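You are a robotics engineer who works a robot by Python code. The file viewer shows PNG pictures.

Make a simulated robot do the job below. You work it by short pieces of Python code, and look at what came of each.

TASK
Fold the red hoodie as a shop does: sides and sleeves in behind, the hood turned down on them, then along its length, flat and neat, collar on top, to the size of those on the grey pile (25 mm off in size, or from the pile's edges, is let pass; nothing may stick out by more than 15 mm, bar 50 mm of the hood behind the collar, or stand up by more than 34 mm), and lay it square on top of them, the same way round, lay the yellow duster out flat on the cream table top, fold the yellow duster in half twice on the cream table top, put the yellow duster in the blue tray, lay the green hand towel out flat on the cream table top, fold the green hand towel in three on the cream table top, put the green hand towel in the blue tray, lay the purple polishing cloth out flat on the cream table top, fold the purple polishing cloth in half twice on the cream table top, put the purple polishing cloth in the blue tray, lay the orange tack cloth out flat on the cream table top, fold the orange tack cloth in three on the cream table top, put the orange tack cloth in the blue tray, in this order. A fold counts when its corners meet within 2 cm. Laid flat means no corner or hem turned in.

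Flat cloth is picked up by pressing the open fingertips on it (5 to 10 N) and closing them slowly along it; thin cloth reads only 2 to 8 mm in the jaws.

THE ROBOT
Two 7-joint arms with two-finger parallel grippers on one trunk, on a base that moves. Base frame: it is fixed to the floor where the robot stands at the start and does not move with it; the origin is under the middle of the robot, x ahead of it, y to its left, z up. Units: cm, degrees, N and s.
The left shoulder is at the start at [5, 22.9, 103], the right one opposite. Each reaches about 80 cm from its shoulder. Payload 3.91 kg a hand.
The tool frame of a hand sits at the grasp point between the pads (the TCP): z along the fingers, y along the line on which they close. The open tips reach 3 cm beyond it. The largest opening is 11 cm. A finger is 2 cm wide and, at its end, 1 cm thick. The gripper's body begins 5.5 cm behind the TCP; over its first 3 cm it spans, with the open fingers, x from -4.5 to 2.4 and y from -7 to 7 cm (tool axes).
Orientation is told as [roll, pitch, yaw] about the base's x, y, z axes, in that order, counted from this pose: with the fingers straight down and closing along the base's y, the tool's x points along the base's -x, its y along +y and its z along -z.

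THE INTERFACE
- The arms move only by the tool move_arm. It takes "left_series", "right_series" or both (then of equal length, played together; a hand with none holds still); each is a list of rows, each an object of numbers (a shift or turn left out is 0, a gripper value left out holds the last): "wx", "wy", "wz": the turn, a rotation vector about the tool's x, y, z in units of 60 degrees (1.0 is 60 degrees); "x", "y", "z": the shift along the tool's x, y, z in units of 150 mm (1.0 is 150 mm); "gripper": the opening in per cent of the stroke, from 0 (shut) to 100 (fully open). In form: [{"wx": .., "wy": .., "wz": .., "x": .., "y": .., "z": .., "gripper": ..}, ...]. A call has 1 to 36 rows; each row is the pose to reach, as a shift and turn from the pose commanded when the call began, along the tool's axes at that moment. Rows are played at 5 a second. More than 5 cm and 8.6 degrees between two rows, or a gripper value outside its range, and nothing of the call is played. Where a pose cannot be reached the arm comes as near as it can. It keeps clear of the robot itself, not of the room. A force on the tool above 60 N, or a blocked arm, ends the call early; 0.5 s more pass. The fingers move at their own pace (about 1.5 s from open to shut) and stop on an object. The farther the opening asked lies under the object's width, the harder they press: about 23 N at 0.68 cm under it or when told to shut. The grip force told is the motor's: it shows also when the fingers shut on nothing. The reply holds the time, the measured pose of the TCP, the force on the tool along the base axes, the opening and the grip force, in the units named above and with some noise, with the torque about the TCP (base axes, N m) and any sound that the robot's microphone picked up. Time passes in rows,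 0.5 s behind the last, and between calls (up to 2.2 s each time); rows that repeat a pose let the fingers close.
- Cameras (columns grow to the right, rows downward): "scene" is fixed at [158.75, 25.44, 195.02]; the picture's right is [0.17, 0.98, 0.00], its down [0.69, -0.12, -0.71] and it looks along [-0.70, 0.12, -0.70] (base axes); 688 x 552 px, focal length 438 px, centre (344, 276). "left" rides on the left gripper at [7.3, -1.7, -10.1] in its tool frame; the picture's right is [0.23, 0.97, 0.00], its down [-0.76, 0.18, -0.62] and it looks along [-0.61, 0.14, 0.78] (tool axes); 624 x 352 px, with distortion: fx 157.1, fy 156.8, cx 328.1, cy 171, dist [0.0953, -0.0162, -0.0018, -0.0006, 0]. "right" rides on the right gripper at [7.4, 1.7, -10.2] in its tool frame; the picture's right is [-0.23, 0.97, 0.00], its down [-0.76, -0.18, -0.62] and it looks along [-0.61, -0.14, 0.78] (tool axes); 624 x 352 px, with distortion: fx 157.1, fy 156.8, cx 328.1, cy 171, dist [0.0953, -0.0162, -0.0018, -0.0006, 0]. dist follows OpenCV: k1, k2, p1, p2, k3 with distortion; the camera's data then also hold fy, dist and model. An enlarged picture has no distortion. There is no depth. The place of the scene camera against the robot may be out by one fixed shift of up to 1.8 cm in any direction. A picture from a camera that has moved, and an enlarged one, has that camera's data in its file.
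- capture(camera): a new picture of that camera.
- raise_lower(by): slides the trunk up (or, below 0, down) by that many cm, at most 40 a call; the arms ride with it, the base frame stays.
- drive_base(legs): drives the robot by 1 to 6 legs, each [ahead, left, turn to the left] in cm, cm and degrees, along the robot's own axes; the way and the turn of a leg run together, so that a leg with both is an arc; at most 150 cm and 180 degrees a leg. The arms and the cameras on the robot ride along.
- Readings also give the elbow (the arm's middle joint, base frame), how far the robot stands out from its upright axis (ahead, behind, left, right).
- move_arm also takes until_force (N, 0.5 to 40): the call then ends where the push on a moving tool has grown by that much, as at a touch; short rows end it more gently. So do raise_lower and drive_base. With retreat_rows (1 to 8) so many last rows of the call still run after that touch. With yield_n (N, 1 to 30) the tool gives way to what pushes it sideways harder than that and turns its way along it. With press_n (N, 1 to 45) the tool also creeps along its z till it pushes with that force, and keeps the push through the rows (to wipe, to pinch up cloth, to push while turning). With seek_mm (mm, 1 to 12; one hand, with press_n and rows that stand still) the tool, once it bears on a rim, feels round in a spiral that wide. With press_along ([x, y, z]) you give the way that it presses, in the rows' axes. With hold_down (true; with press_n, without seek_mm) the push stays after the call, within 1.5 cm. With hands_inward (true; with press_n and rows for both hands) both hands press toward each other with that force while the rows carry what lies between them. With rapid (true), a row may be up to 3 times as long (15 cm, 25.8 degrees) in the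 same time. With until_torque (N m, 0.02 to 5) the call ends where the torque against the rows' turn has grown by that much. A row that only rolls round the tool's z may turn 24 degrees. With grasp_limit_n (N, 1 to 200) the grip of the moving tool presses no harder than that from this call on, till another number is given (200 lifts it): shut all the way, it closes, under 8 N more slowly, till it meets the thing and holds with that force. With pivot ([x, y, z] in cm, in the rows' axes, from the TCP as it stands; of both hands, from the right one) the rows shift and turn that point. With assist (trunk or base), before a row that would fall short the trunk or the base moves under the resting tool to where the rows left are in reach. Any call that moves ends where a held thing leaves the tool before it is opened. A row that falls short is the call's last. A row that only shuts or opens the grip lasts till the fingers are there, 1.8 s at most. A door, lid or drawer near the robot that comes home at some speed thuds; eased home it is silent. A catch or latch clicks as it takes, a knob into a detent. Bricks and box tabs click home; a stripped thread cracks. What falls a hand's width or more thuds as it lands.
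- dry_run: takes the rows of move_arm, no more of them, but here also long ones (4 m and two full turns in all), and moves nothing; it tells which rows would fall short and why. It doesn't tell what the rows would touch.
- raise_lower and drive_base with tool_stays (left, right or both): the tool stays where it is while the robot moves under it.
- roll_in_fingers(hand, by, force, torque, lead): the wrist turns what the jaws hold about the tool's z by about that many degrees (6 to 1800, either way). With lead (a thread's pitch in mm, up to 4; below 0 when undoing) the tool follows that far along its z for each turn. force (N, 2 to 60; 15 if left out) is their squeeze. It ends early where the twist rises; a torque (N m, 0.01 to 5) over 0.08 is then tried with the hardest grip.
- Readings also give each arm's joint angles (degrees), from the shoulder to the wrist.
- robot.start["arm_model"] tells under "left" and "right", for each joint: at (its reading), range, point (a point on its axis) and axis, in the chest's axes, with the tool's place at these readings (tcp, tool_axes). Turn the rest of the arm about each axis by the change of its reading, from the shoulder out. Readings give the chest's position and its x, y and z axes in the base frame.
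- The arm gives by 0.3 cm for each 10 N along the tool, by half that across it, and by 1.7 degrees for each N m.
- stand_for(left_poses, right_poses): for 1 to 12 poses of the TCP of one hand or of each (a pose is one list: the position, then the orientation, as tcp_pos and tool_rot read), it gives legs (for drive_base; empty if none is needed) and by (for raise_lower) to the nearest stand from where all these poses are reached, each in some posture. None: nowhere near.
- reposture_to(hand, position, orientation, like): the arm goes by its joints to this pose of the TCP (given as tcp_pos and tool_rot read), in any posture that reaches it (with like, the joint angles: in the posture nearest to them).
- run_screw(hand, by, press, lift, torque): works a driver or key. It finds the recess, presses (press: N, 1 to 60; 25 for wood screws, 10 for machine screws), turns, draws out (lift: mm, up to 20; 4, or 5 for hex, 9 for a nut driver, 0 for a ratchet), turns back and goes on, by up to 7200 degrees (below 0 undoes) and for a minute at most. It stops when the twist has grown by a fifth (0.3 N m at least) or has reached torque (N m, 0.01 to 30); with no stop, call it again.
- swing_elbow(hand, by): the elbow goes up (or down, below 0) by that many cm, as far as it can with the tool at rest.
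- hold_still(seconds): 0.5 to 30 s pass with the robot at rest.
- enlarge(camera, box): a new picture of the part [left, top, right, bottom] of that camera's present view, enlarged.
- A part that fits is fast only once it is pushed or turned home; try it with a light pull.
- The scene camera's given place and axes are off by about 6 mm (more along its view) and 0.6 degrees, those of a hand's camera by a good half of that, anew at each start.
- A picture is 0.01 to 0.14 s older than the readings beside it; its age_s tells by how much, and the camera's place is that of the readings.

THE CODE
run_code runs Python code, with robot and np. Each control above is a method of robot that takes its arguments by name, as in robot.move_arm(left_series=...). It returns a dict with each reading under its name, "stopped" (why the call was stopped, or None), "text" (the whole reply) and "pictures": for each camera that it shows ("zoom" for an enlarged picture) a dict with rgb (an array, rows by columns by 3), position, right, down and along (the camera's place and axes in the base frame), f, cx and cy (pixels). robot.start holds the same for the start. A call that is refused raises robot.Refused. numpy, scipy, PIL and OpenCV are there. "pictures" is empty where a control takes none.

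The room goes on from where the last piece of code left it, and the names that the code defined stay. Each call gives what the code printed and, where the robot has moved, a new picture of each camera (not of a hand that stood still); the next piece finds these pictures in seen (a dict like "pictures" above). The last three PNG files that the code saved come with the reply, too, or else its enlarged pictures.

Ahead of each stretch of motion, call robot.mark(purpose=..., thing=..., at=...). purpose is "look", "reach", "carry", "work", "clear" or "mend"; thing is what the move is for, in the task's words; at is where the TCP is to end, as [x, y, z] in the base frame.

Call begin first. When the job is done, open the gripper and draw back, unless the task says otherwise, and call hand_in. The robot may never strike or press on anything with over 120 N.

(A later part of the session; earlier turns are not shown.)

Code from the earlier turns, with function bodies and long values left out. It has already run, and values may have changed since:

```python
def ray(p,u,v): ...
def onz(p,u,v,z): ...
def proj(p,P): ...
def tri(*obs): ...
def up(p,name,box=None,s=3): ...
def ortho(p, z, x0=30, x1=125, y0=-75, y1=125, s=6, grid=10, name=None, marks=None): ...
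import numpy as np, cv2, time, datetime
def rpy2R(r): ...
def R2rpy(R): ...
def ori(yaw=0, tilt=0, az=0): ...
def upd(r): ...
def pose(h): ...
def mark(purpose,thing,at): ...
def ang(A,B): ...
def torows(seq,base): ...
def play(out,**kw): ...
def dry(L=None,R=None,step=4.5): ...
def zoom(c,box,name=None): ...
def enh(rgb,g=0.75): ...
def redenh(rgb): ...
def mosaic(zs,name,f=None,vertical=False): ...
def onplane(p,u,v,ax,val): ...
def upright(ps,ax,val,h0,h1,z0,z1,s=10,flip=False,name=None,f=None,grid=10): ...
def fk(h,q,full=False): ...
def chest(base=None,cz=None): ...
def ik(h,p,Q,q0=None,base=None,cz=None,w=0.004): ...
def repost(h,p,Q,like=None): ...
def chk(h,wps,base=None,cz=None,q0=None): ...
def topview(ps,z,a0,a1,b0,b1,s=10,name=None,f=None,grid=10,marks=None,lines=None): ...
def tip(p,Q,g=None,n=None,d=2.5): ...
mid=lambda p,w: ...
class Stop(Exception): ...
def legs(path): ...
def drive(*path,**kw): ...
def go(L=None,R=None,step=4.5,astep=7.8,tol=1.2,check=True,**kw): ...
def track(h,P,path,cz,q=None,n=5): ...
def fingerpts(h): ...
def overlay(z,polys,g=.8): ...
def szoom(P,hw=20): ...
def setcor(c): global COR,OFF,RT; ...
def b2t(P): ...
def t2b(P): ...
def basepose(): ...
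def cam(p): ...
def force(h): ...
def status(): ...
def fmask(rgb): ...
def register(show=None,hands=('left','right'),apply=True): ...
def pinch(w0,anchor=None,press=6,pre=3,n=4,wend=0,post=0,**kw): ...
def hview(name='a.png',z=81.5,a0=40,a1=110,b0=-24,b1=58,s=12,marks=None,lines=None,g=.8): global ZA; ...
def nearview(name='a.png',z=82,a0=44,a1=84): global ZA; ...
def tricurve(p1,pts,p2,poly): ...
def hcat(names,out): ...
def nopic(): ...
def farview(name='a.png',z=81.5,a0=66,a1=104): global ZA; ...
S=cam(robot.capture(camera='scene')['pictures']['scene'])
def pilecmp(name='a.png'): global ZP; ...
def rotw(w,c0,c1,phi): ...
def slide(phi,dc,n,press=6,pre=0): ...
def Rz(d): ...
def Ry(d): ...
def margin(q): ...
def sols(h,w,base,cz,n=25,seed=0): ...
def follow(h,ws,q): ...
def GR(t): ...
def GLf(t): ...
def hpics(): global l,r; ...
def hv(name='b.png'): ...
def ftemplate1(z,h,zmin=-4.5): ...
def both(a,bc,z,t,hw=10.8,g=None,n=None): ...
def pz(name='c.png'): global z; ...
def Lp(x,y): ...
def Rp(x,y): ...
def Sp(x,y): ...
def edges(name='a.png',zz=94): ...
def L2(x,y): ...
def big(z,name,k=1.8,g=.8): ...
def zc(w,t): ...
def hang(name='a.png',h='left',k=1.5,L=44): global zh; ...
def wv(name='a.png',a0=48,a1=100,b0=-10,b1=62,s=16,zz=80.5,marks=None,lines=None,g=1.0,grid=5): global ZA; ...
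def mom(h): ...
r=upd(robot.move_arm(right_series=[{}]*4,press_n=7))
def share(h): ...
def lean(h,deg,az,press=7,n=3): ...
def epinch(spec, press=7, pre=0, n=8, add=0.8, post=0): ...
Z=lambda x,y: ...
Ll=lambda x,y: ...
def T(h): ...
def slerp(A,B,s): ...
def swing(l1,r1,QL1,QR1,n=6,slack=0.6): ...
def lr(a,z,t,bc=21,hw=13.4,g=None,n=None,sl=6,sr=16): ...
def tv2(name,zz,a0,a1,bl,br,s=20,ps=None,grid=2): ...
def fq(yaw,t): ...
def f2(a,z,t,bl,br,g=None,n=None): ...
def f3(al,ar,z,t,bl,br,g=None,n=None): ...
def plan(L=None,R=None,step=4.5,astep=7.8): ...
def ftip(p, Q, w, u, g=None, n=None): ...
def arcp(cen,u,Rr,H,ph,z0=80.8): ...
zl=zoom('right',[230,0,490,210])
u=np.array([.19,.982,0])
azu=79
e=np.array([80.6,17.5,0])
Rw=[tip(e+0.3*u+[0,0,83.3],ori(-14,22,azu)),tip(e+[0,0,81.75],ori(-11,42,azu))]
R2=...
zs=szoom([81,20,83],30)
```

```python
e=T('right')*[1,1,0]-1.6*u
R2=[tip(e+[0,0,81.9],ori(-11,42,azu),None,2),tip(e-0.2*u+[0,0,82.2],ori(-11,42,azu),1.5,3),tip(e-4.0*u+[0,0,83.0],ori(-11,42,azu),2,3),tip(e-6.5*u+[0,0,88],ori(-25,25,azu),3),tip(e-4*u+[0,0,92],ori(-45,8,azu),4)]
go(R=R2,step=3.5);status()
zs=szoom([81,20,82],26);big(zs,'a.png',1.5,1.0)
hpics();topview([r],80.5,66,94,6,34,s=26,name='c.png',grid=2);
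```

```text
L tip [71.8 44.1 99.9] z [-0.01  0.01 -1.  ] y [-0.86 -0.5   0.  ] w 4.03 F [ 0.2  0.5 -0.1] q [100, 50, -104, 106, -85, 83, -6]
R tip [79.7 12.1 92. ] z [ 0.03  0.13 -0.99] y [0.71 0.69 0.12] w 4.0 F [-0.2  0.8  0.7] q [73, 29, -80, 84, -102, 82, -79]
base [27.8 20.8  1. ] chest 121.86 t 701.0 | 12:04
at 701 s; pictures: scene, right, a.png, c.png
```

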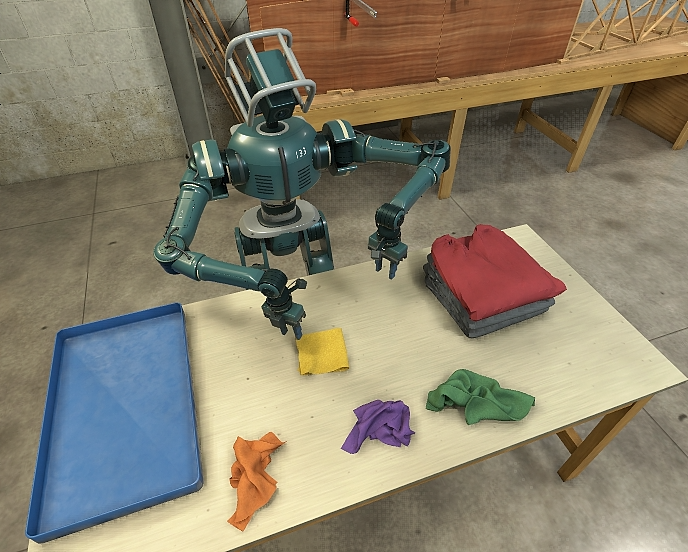

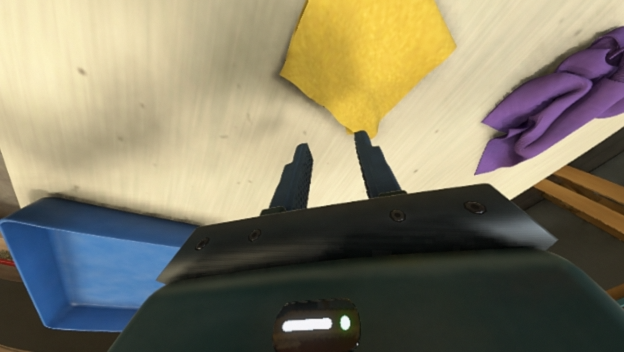

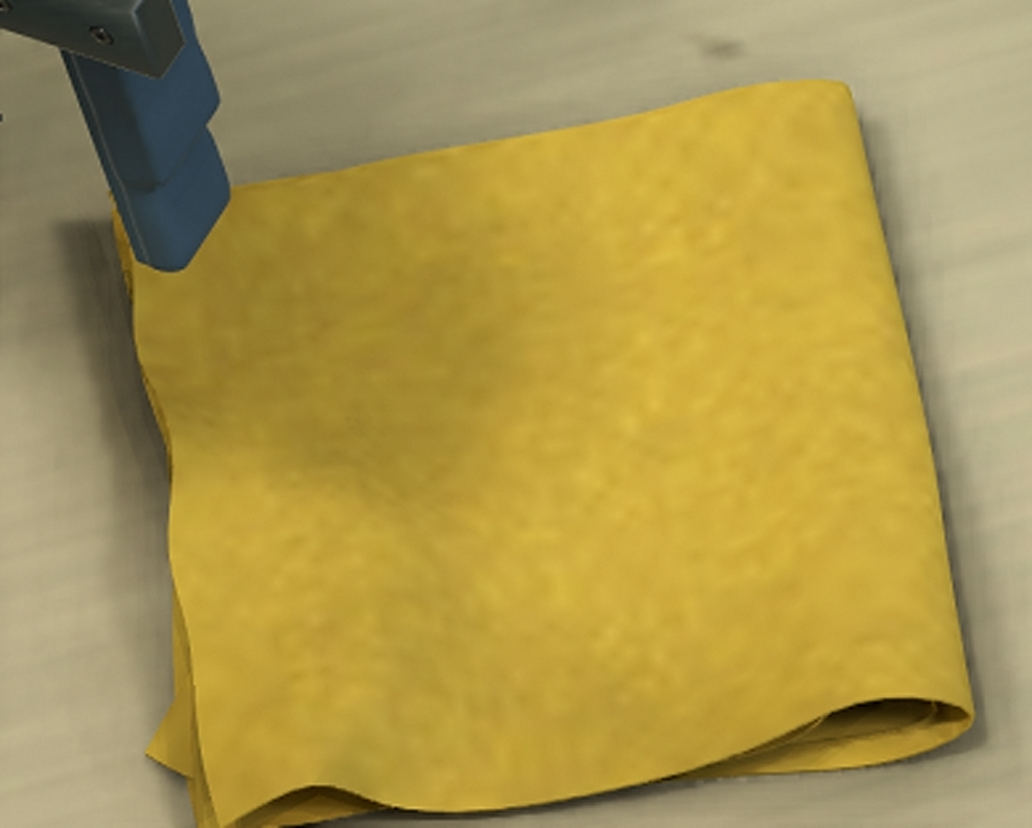

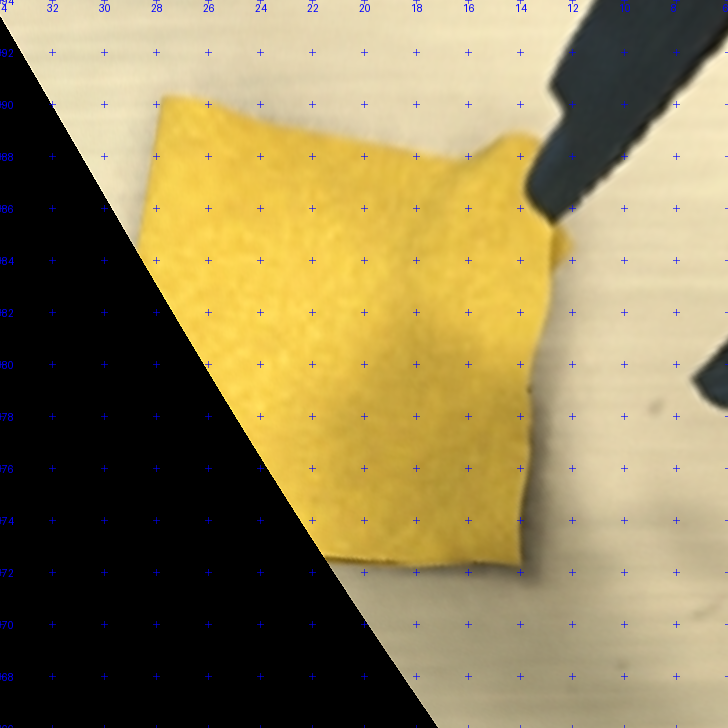

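```python
zs=szoom([86.5,15,81],12);big(zs,'a.png',1.5,0.9)
zr=zoom('right',[315,85,405,150]);big(zr,'b.png',1.5,1.0)
wv('c.png',68,94,6,34,s=30,zz=80.4,grid=2);
```

```text
at 701 s; pictures: a.png, b.png, c.png
```

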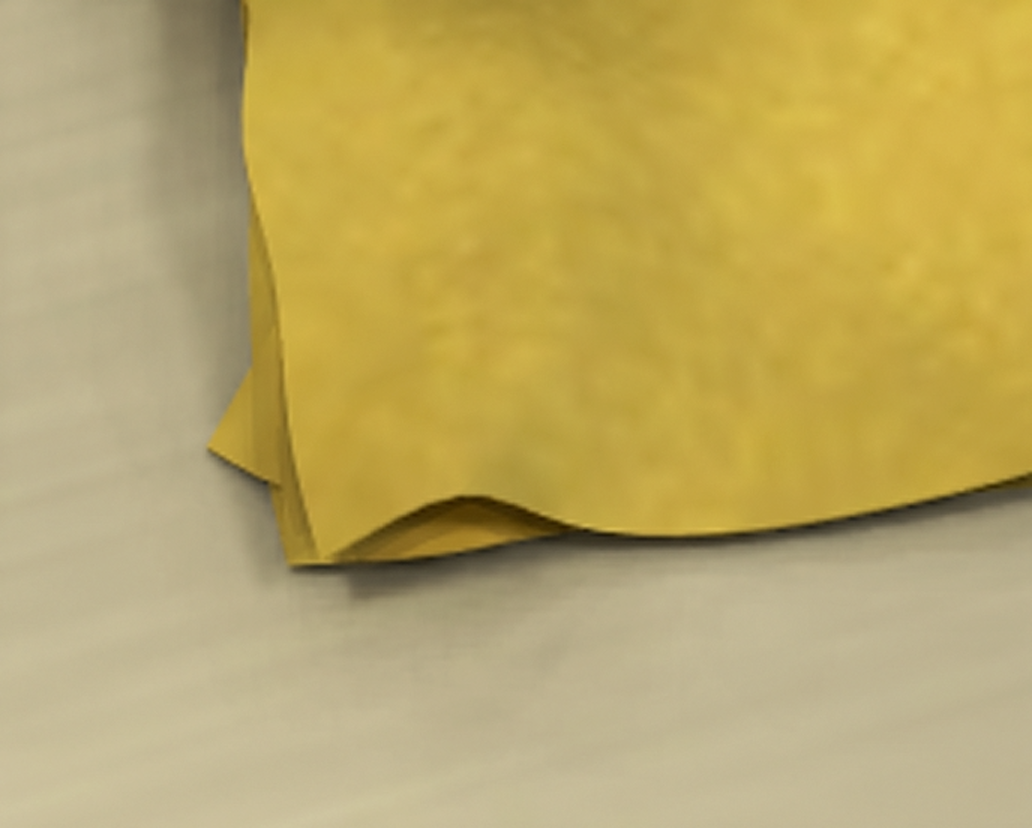

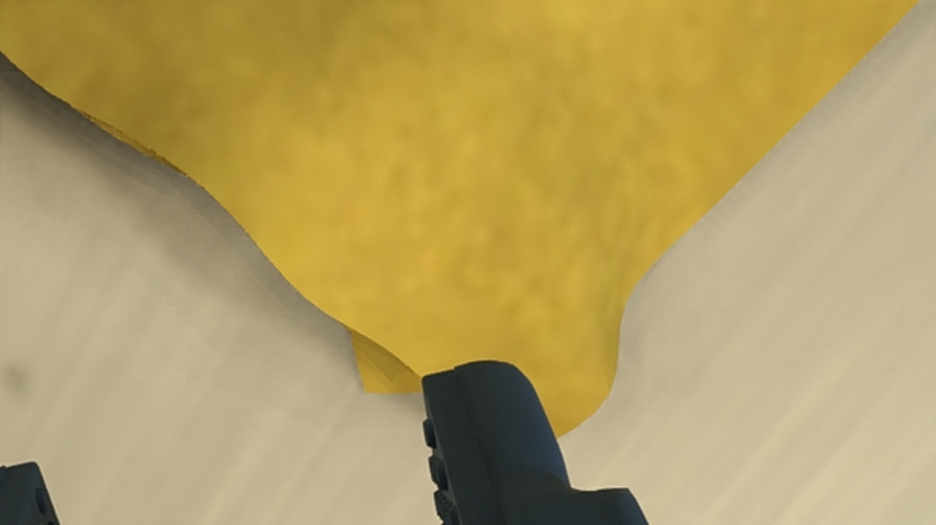

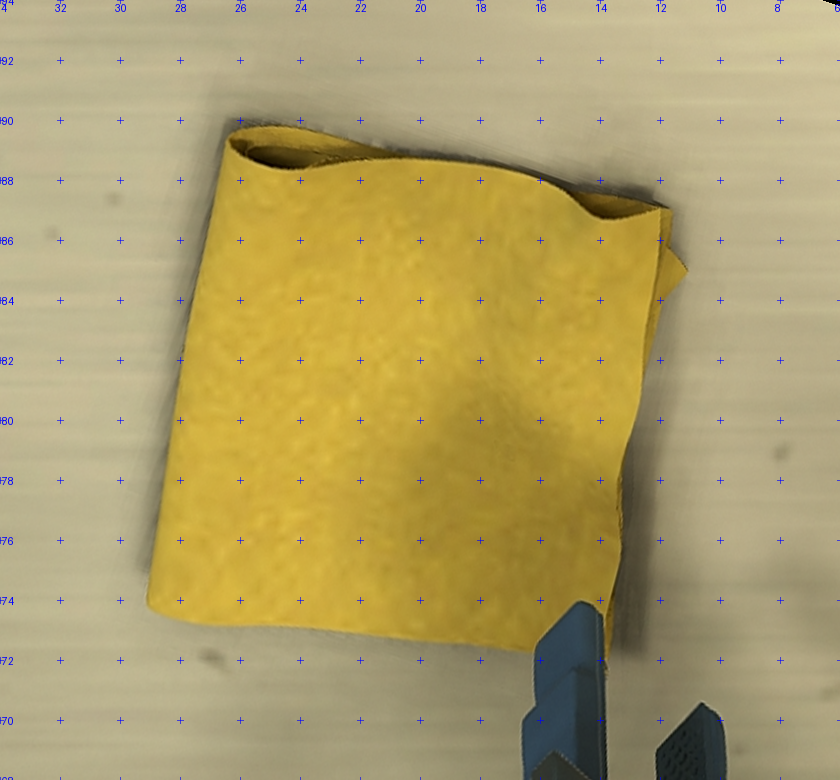

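```python
mark('reach','yellow duster',[81.8,27.8,83.5])
drive([27.8,27,1])
u=np.array([.156,.988,0]);v=np.array([.988,-.156,0]);azu=81
c=np.array([81.8,28.2,0])-0.4*u
Q=ori(-9,4.5,azu+180)
go(R=[tip(c+[0,0,87],Q,5)],step=3.5)
status();register()
hpics();topview([r],81.0,72,92,18,38,s=32,name='c.png',grid=2);
```

```text
L tip [71.9 50.4 99.9] z [-0.01  0.01 -1.  ] y [-0.86 -0.5   0.  ] w 4.03 F [-0.  -0.2  0.1] q [100, 50, -104, 106, -85, 83, -6]
R tip [81.7 27.9 86.9] z [-0.01 -0.08 -1.  ] y [ 0.16  0.98 -0.08] w 4.99 F [-0.4  0.1 -0.5] q [74, 0, -90, 52, -105, 85, -117]
base [27.9 27.2  1. ] chest 121.89 t 703.9 | 12:05
left score 0.21 shift [0.35 0.26]
right score 0.13 shift [ 0.45 -0.07]
COR [-0.06 -1.26  1.22]
at 704 s; pictures: scene, right, left, c.png
```

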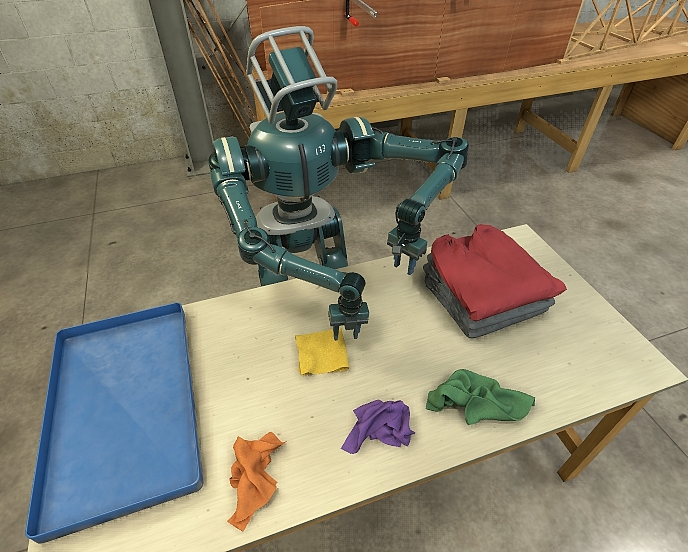

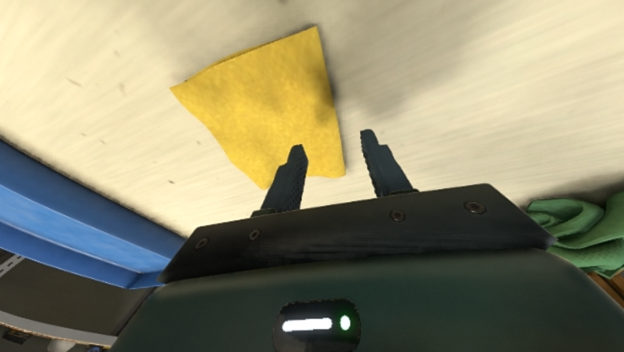

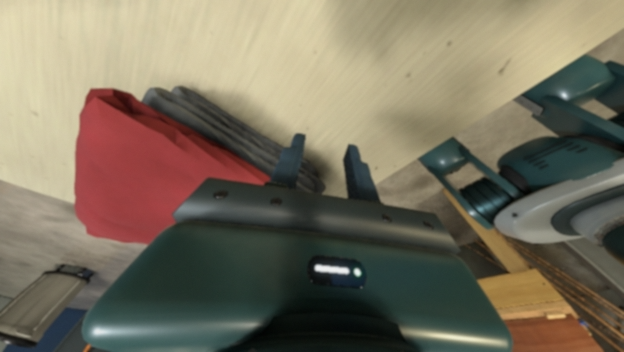

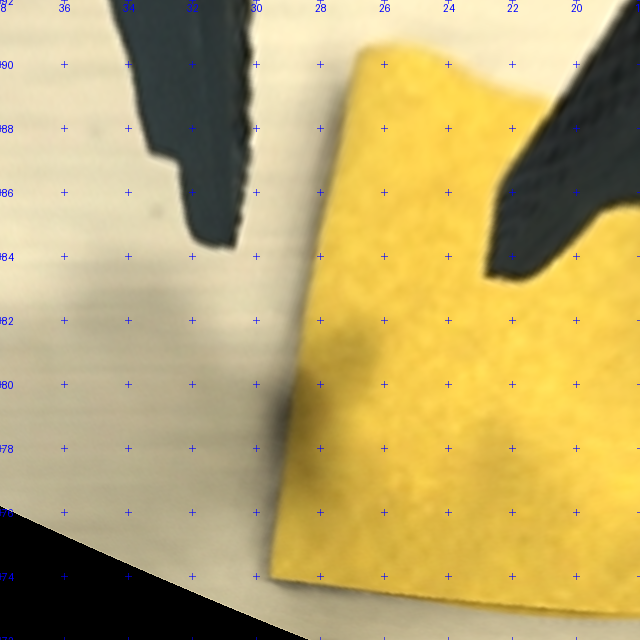

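```python
c=np.array([82.1,28.0,0])
go(R=[tip(c+[0,0,83],Q,5),tip(c+[0,0,81.0],Q,5)],step=3)
rr=upd(robot.move_arm(right_series=[{}]*4,press_n=6))
print(share('right'),share('right')[0]@u)
mark('carry','yellow duster',[66,-30,84.5])
rr=epinch({'right':(5,-u)},press=6,pre=0,n=10,add=3.0,post=2)
status()
p0=T('right')
go(R=[tip(p0-0.8*u+[0,0,5],ori(-9,5,azu+180),0)],step=2.5)
status()
zl=zoom('right',[200,0,450,200]);big(zl,'b.png',1.4,.9)
zs=szoom([81,21,83],26);big(zs,'a.png',1.4,1.0)
```

```text
(array([ 0.18,  1.92, -0.13]), 6.8) 1.9250399999999999
L tip [72.3 50.5 99.9] z [-0.01  0.01 -1.  ] y [-0.86 -0.5   0.  ] w 4.03 F [0.4 0.5 0.8] q [100, 50, -104, 106, -85, 83, -6]
R tip [81.8 25.5 80.7] z [-0.01 -0.12 -0.99] y [ 0.16  0.98 -0.12] w 0.81 F [-0.9  0.7  5.5] q [69, 0, -93, 47, -107, 80, -119]
base [28.3 27.3  1. ] chest 121.89 t 708.6 | 12:06
L tip [72.3 50.5 99.8] z [-0.01  0.01 -1.  ] y [-0.86 -0.5   0.  ] w 4.03 F [-0.2 -0.2 -0.4] q [100, 50, -104, 106, -85, 83, -6]
R tip [81.7 24.6 85.4] z [-0.02 -0.09 -1.  ] y [ 0.16  0.98 -0.09] w 0.43 F [ 0.7 -0.4  0.1] q [74, 6, -91, 58, -105, 84, -116]
base [28.3 27.3  1. ] chest 121.88 t 709.7 | 12:06
at 710 s; pictures: scene, right, b.png, a.png
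```

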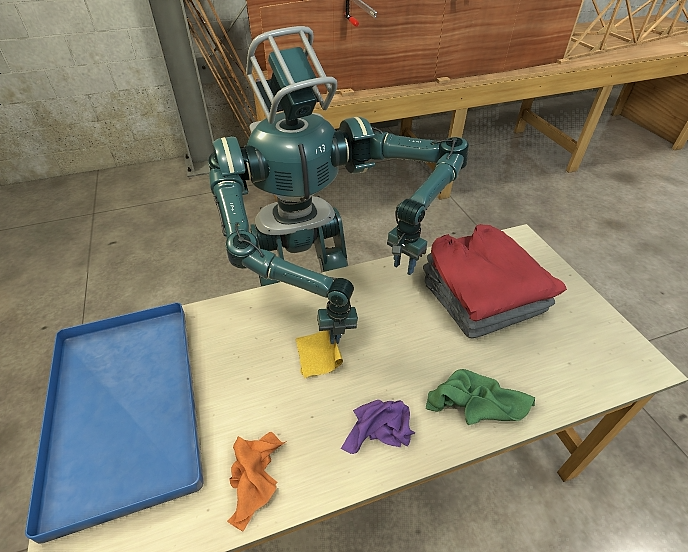

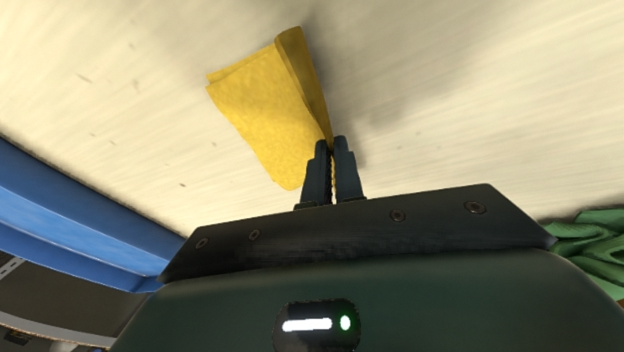

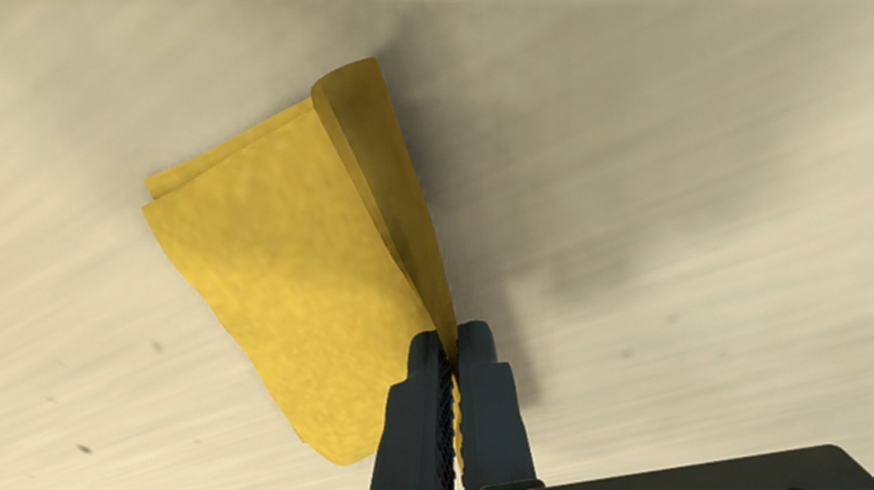

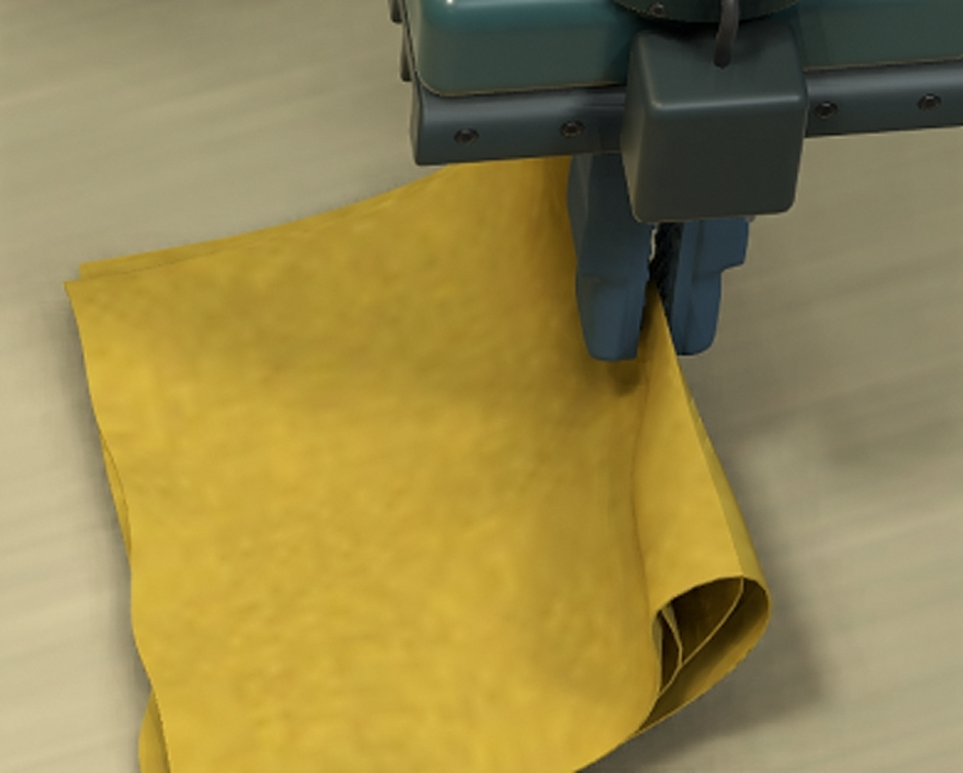

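```python
Rw=[tip((81.2,21.5,92),ori(-10,5,260)),tip((79.5,16,99.5),ori(-18,5,250)),tip((73,0,102),ori(-45,6,225)),tip((63,-20,102),ori(-75,8,195)),tip((57.5,-28.5,100.5),ori(-90,10,180)),tip((56.5,-29.6,96.5),ori(-90,10,180))]
Re=[tip((65.5,-29.6,82),ori(-90,25,180))]
print(dry(R=Rw+Re)['text'])
go(R=Rw,step=4);status()
hang('a.png','right',1.4,22)
zl=zoom('right',[200,0,450,200]);big(zl,'b.png',1.4,.9)
```

```text
dry 22 rows: every row is in reach
every row is in reach
L tip [72.3 50.5 99.9] z [-0.01  0.01 -1.  ] y [-0.86 -0.5   0.  ] w 4.03 F [-1.  -0.5 -0.1] q [101, 50, -104, 106, -85, 83, -6]
R tip [ 56.5 -29.7  96.3] z [-0.18  0.   -0.98] y [ 0.98  0.01 -0.18] w 0.43 F [-0.8 -0.6 -0.6] q [74, 100, -84, 96, -89, 90, -93]
base [28.3 27.3  1. ] chest 121.57 t 714.3 | 12:06
at 716 s; pictures: scene, right, a.png, b.png
```

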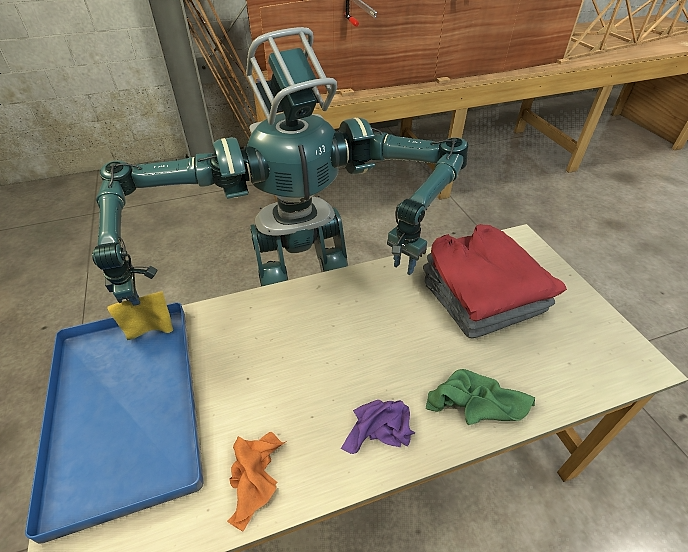

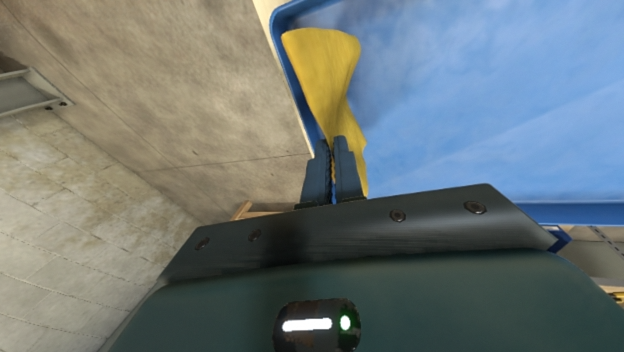

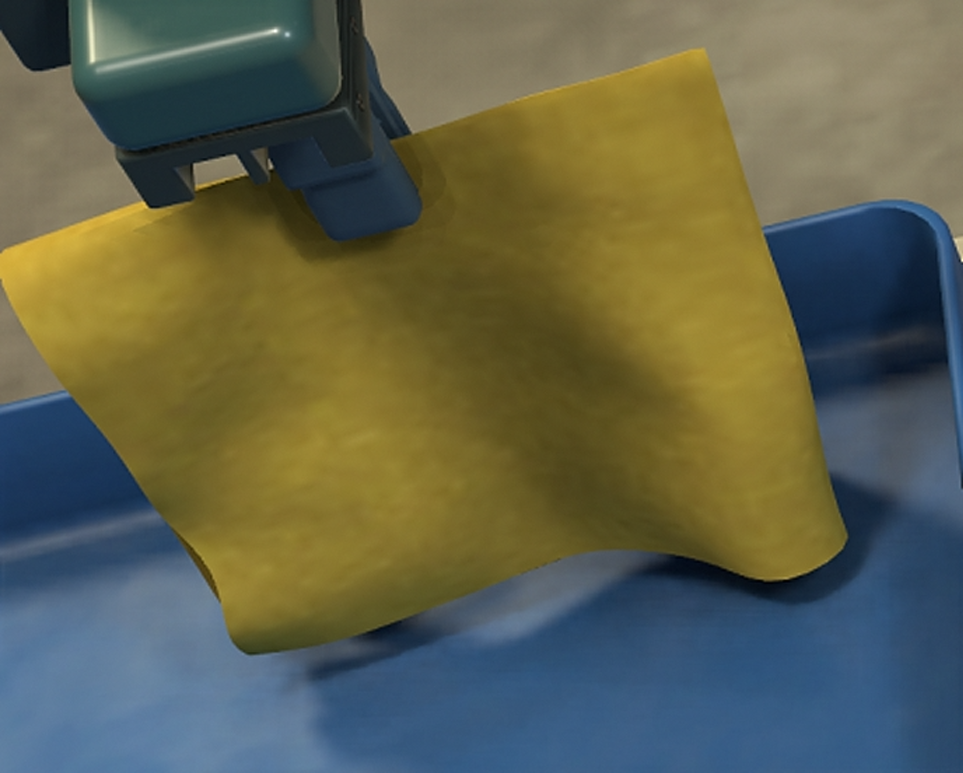

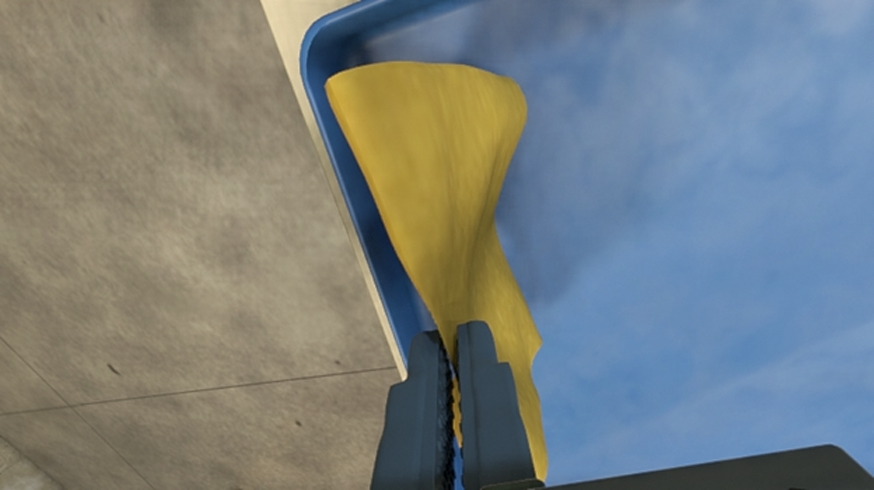

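```python
Rw=[tip((58.3,-29.6,93.3),ori(-90,12,180)),tip((62,-29.6,88.3),ori(-90,18,180)),tip((65,-29.6,84.3),ori(-90,24,180)),tip((66.5,-29.6,82.1),ori(-90,28,180))]
R2=[tip((67.2,-29.6,82.5),ori(-90,28,180),1.8,3),tip((70.3,-29.6,83.3),ori(-90,22,180),2.2,3),tip((70.5,-29,89),ori(-90,12,180),3),tip((66,-24,96),ori(-90,0,180),4)]
print(dry(R=Rw+R2)['text'])
go(R=Rw,step=3);status()
zs=szoom([61,-29.5,82],20);big(zs,'a.png',1.4,1.0)
zl=zoom('right',[170,0,420,200]);big(zl,'b.png',1.4,.9)
```

```text
dry 17 rows: every row is in reach
every row is in reach
L tip [72.3 50.5 99.8] z [-0.01  0.01 -1.  ] y [-0.86 -0.5   0.  ] w 4.03 F [ 0.1  0.6 -0.9] q [101, 50, -104, 106, -85, 83, -6]
R tip [ 66.8 -29.6  82.2] z [-0.47  0.   -0.88] y [ 0.88 -0.01 -0.47] w 0.4 F [0.1 0.1 1.9] q [67, 56, -97, 39, -86, 91, -106]
base [28.3 27.3  1. ] chest 121.56 t 719.4 | 12:07
at 719 s; pictures: scene, right, a.png, b.png
```

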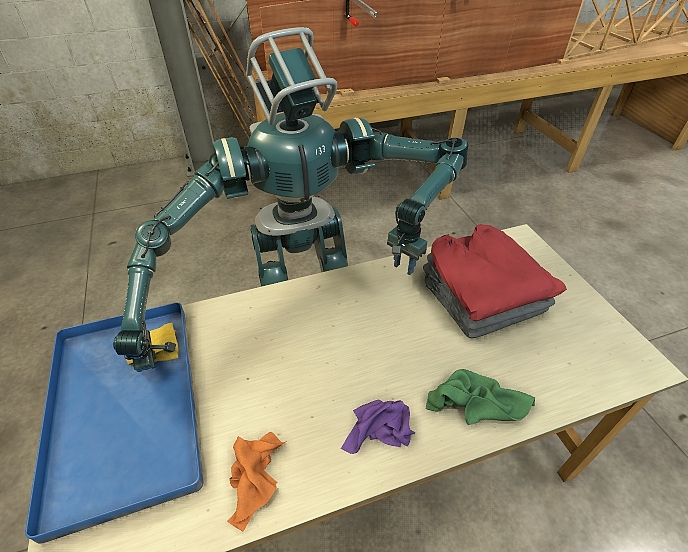

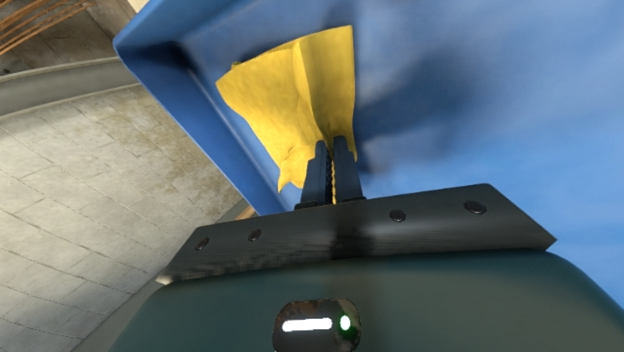

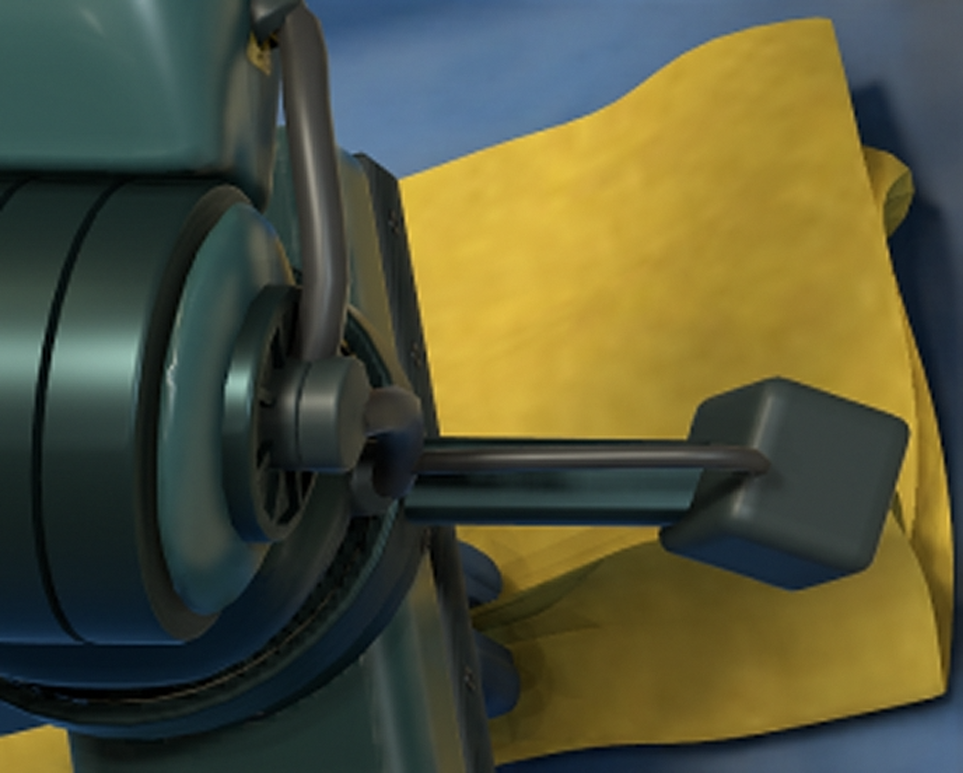

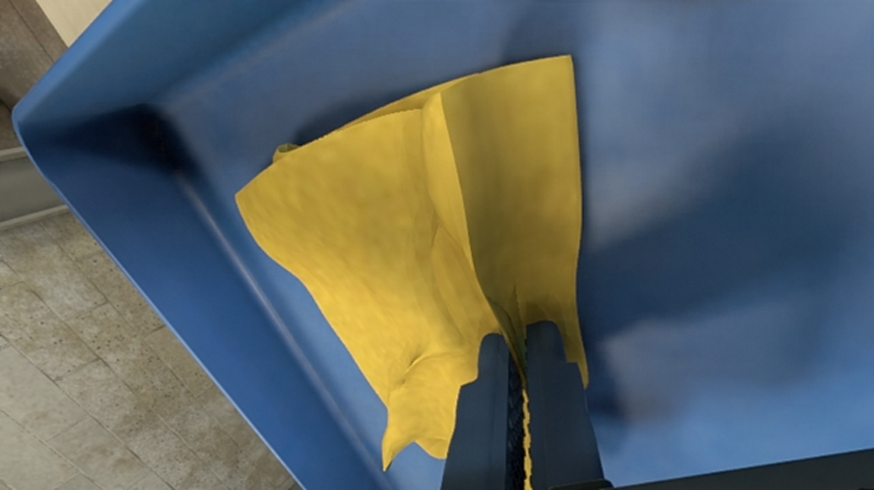

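```python
zl=zoom('right',[205,40,345,200]);big(zl,'b.png',1.6,.9)
hpics();topview([r],81.0,48,72,-42,-18,s=32,name='c.png',grid=2);
```

```text
at 719 s; pictures: b.png, c.png
```

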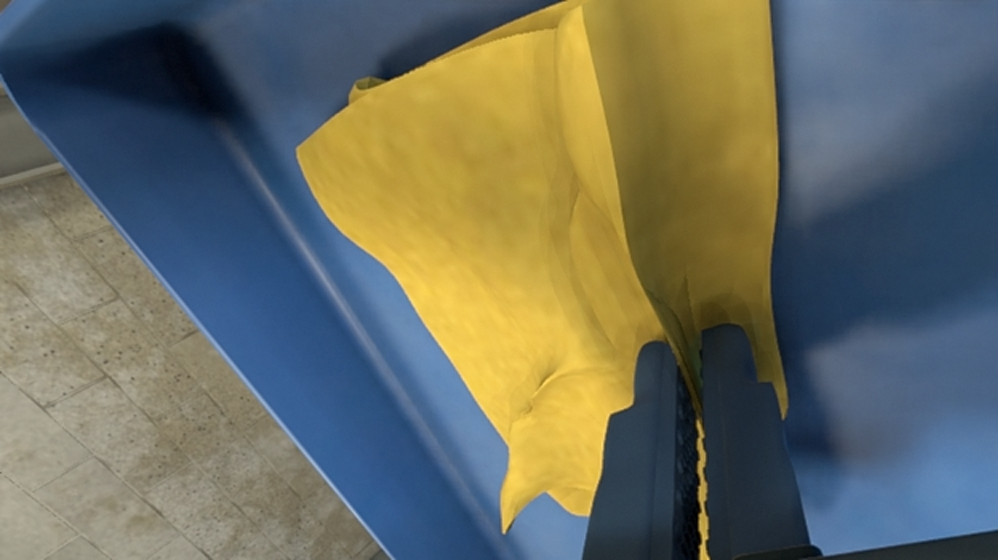

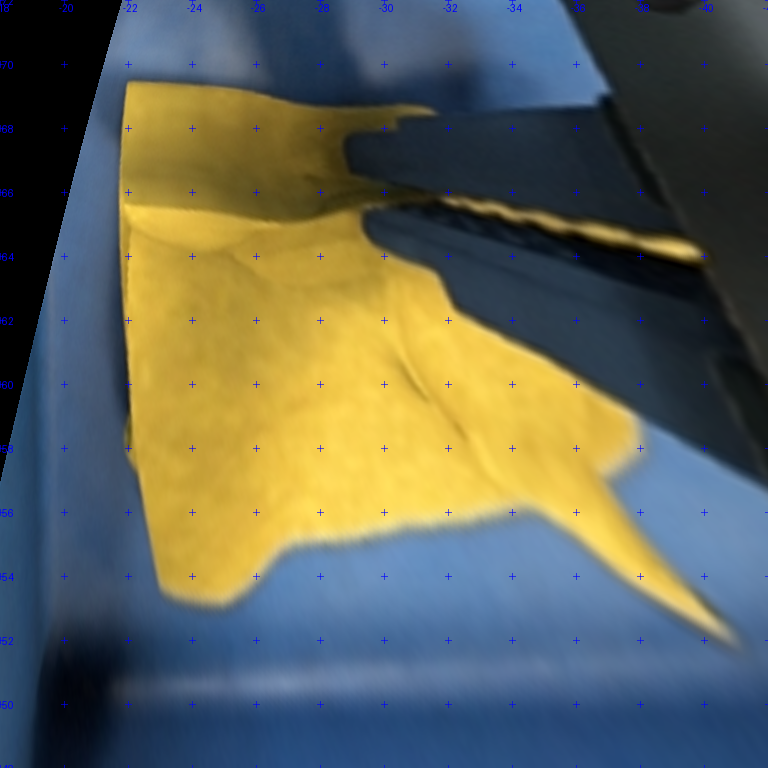

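```python
mark('mend','yellow duster',[72,-29.6,87])
Rw=[tip((68,-29.6,85),ori(-90,18,180)),tip((72.5,-29.6,84.8),ori(-90,12,180))]
print(dry(R=Rw)['text'])
go(R=Rw,step=2);status()
zl=zoom('right',[190,20,390,200]);big(zl,'b.png',1.6,.9)
zs=szoom([63,-29.5,82],22);big(zs,'a.png',1.4,1.0)
hpics();topview([r],81.0,52,78,-42,-18,s=30,name='c.png',grid=2);
```

```text
dry 3 rows: every row is in reach
every row is in reach
L tip [72.3 50.5 99.9] z [-0.01  0.01 -1.  ] y [-0.86 -0.5   0.  ] w 4.03 F [-0.8  1.   0.1] q [101, 50, -104, 106, -85, 83, -6]
R tip [ 72.4 -29.7  84.9] z [-0.21 -0.   -0.98] y [ 0.98 -0.   -0.21] w 0.36 F [-0.3 -1.   0. ] q [71, 61, -92, 48, -87, 81, -102]
base [28.3 27.3  1. ] chest 121.56 t 721.0 | 12:08
at 721 s; pictures: scene, right, b.png, a.png, c.png
```

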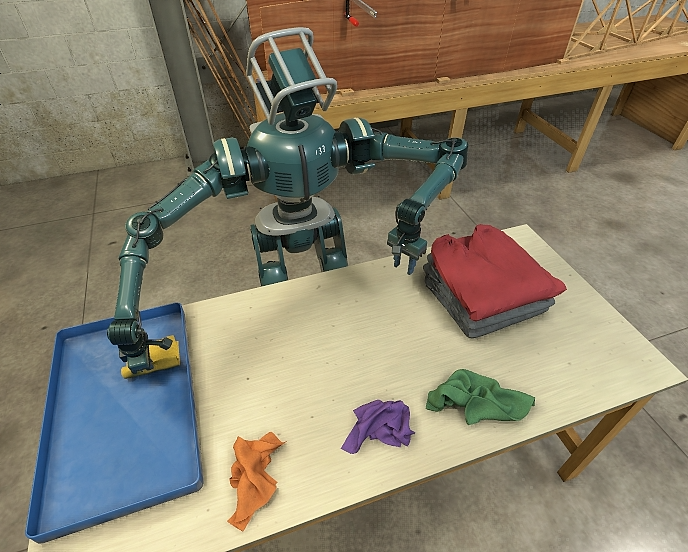

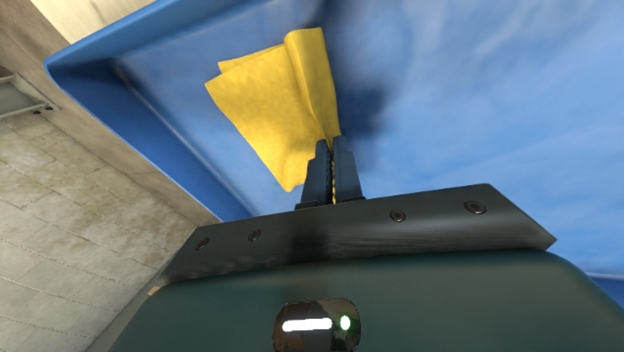

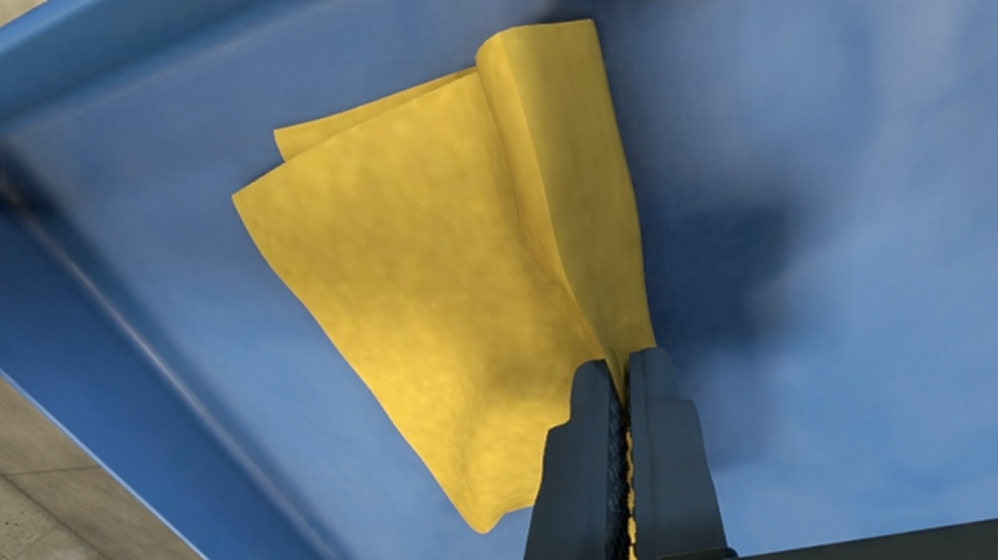

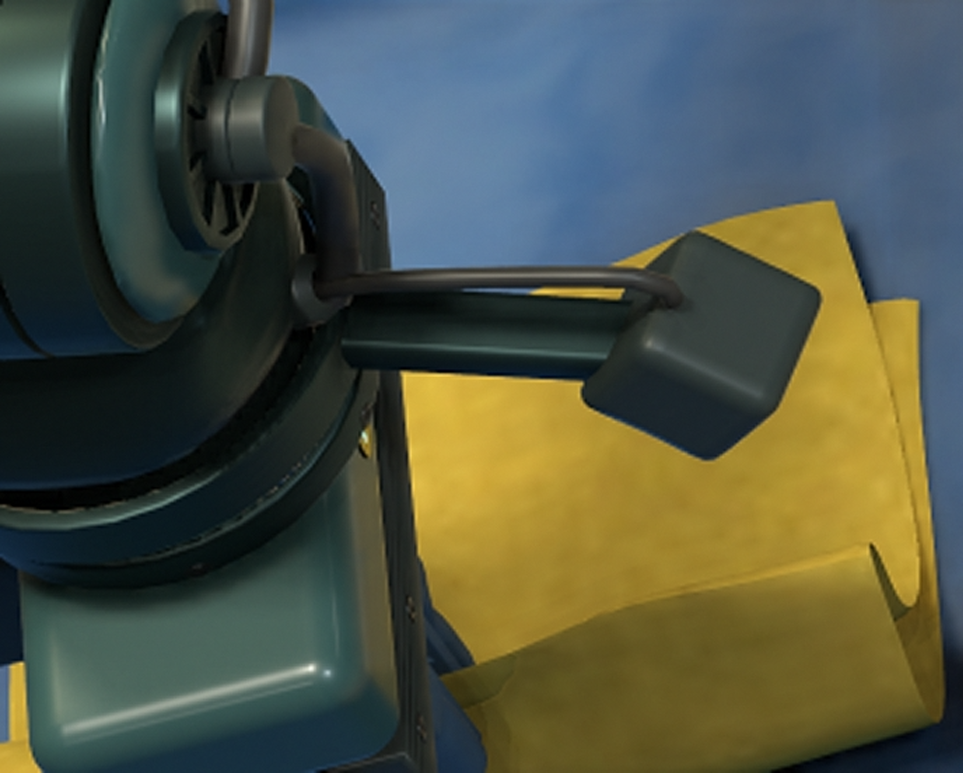

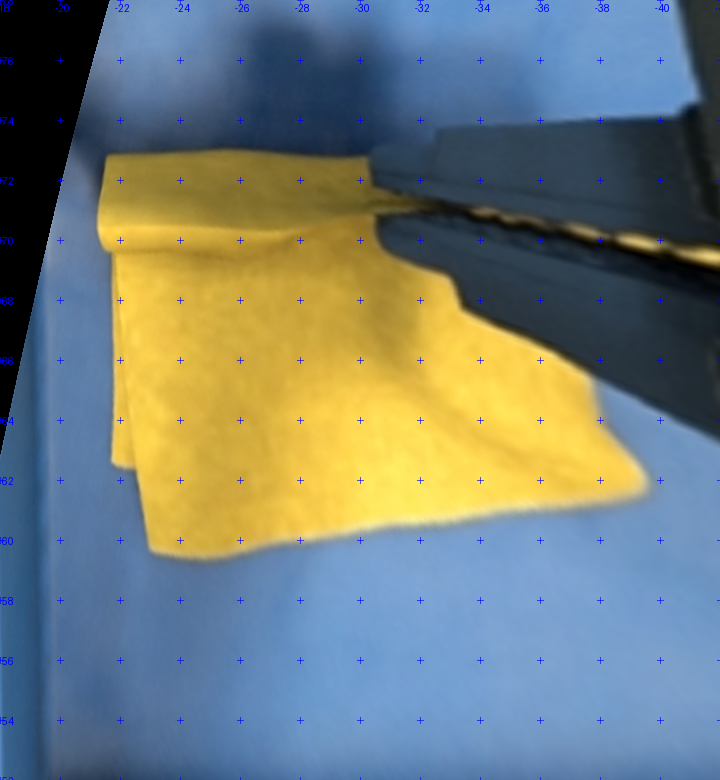

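```python
Rw=[tip((68,-29.6,91),ori(-90,25,180)),tip((61,-29.6,96),ori(-90,40,180)),tip((56.5,-29.6,95.7),ori(-90,48,180))]
print(dry(R=Rw)['text'])
go(R=Rw,step=3.5);status()
zl=zoom('right',[170,0,420,200]);big(zl,'b.png',1.6,.9)
zs=szoom([55,-29.5,89],22);big(zs,'a.png',1.4,1.0)
```

```text
dry 6 rows: every row is in reach
every row is in reach
L tip [72.3 50.5 99.8] z [-0.01  0.01 -1.  ] y [-0.86 -0.5   0.  ] w 4.03 F [-0.7 -0.1 -0.6] q [100, 50, -104, 106, -86, 83, -6]
R tip [ 56.3 -29.6  95.8] z [-0.74 -0.   -0.67] y [ 0.67  0.01 -0.74] w 0.36 F [-0.2  0.  -0.7] q [89, 73, -114, 67, -86, 115, -98]
base [28.3 27.3  1. ] chest 122.18 t 723.0 | 12:09
at 724 s; pictures: scene, right, b.png, a.png
```

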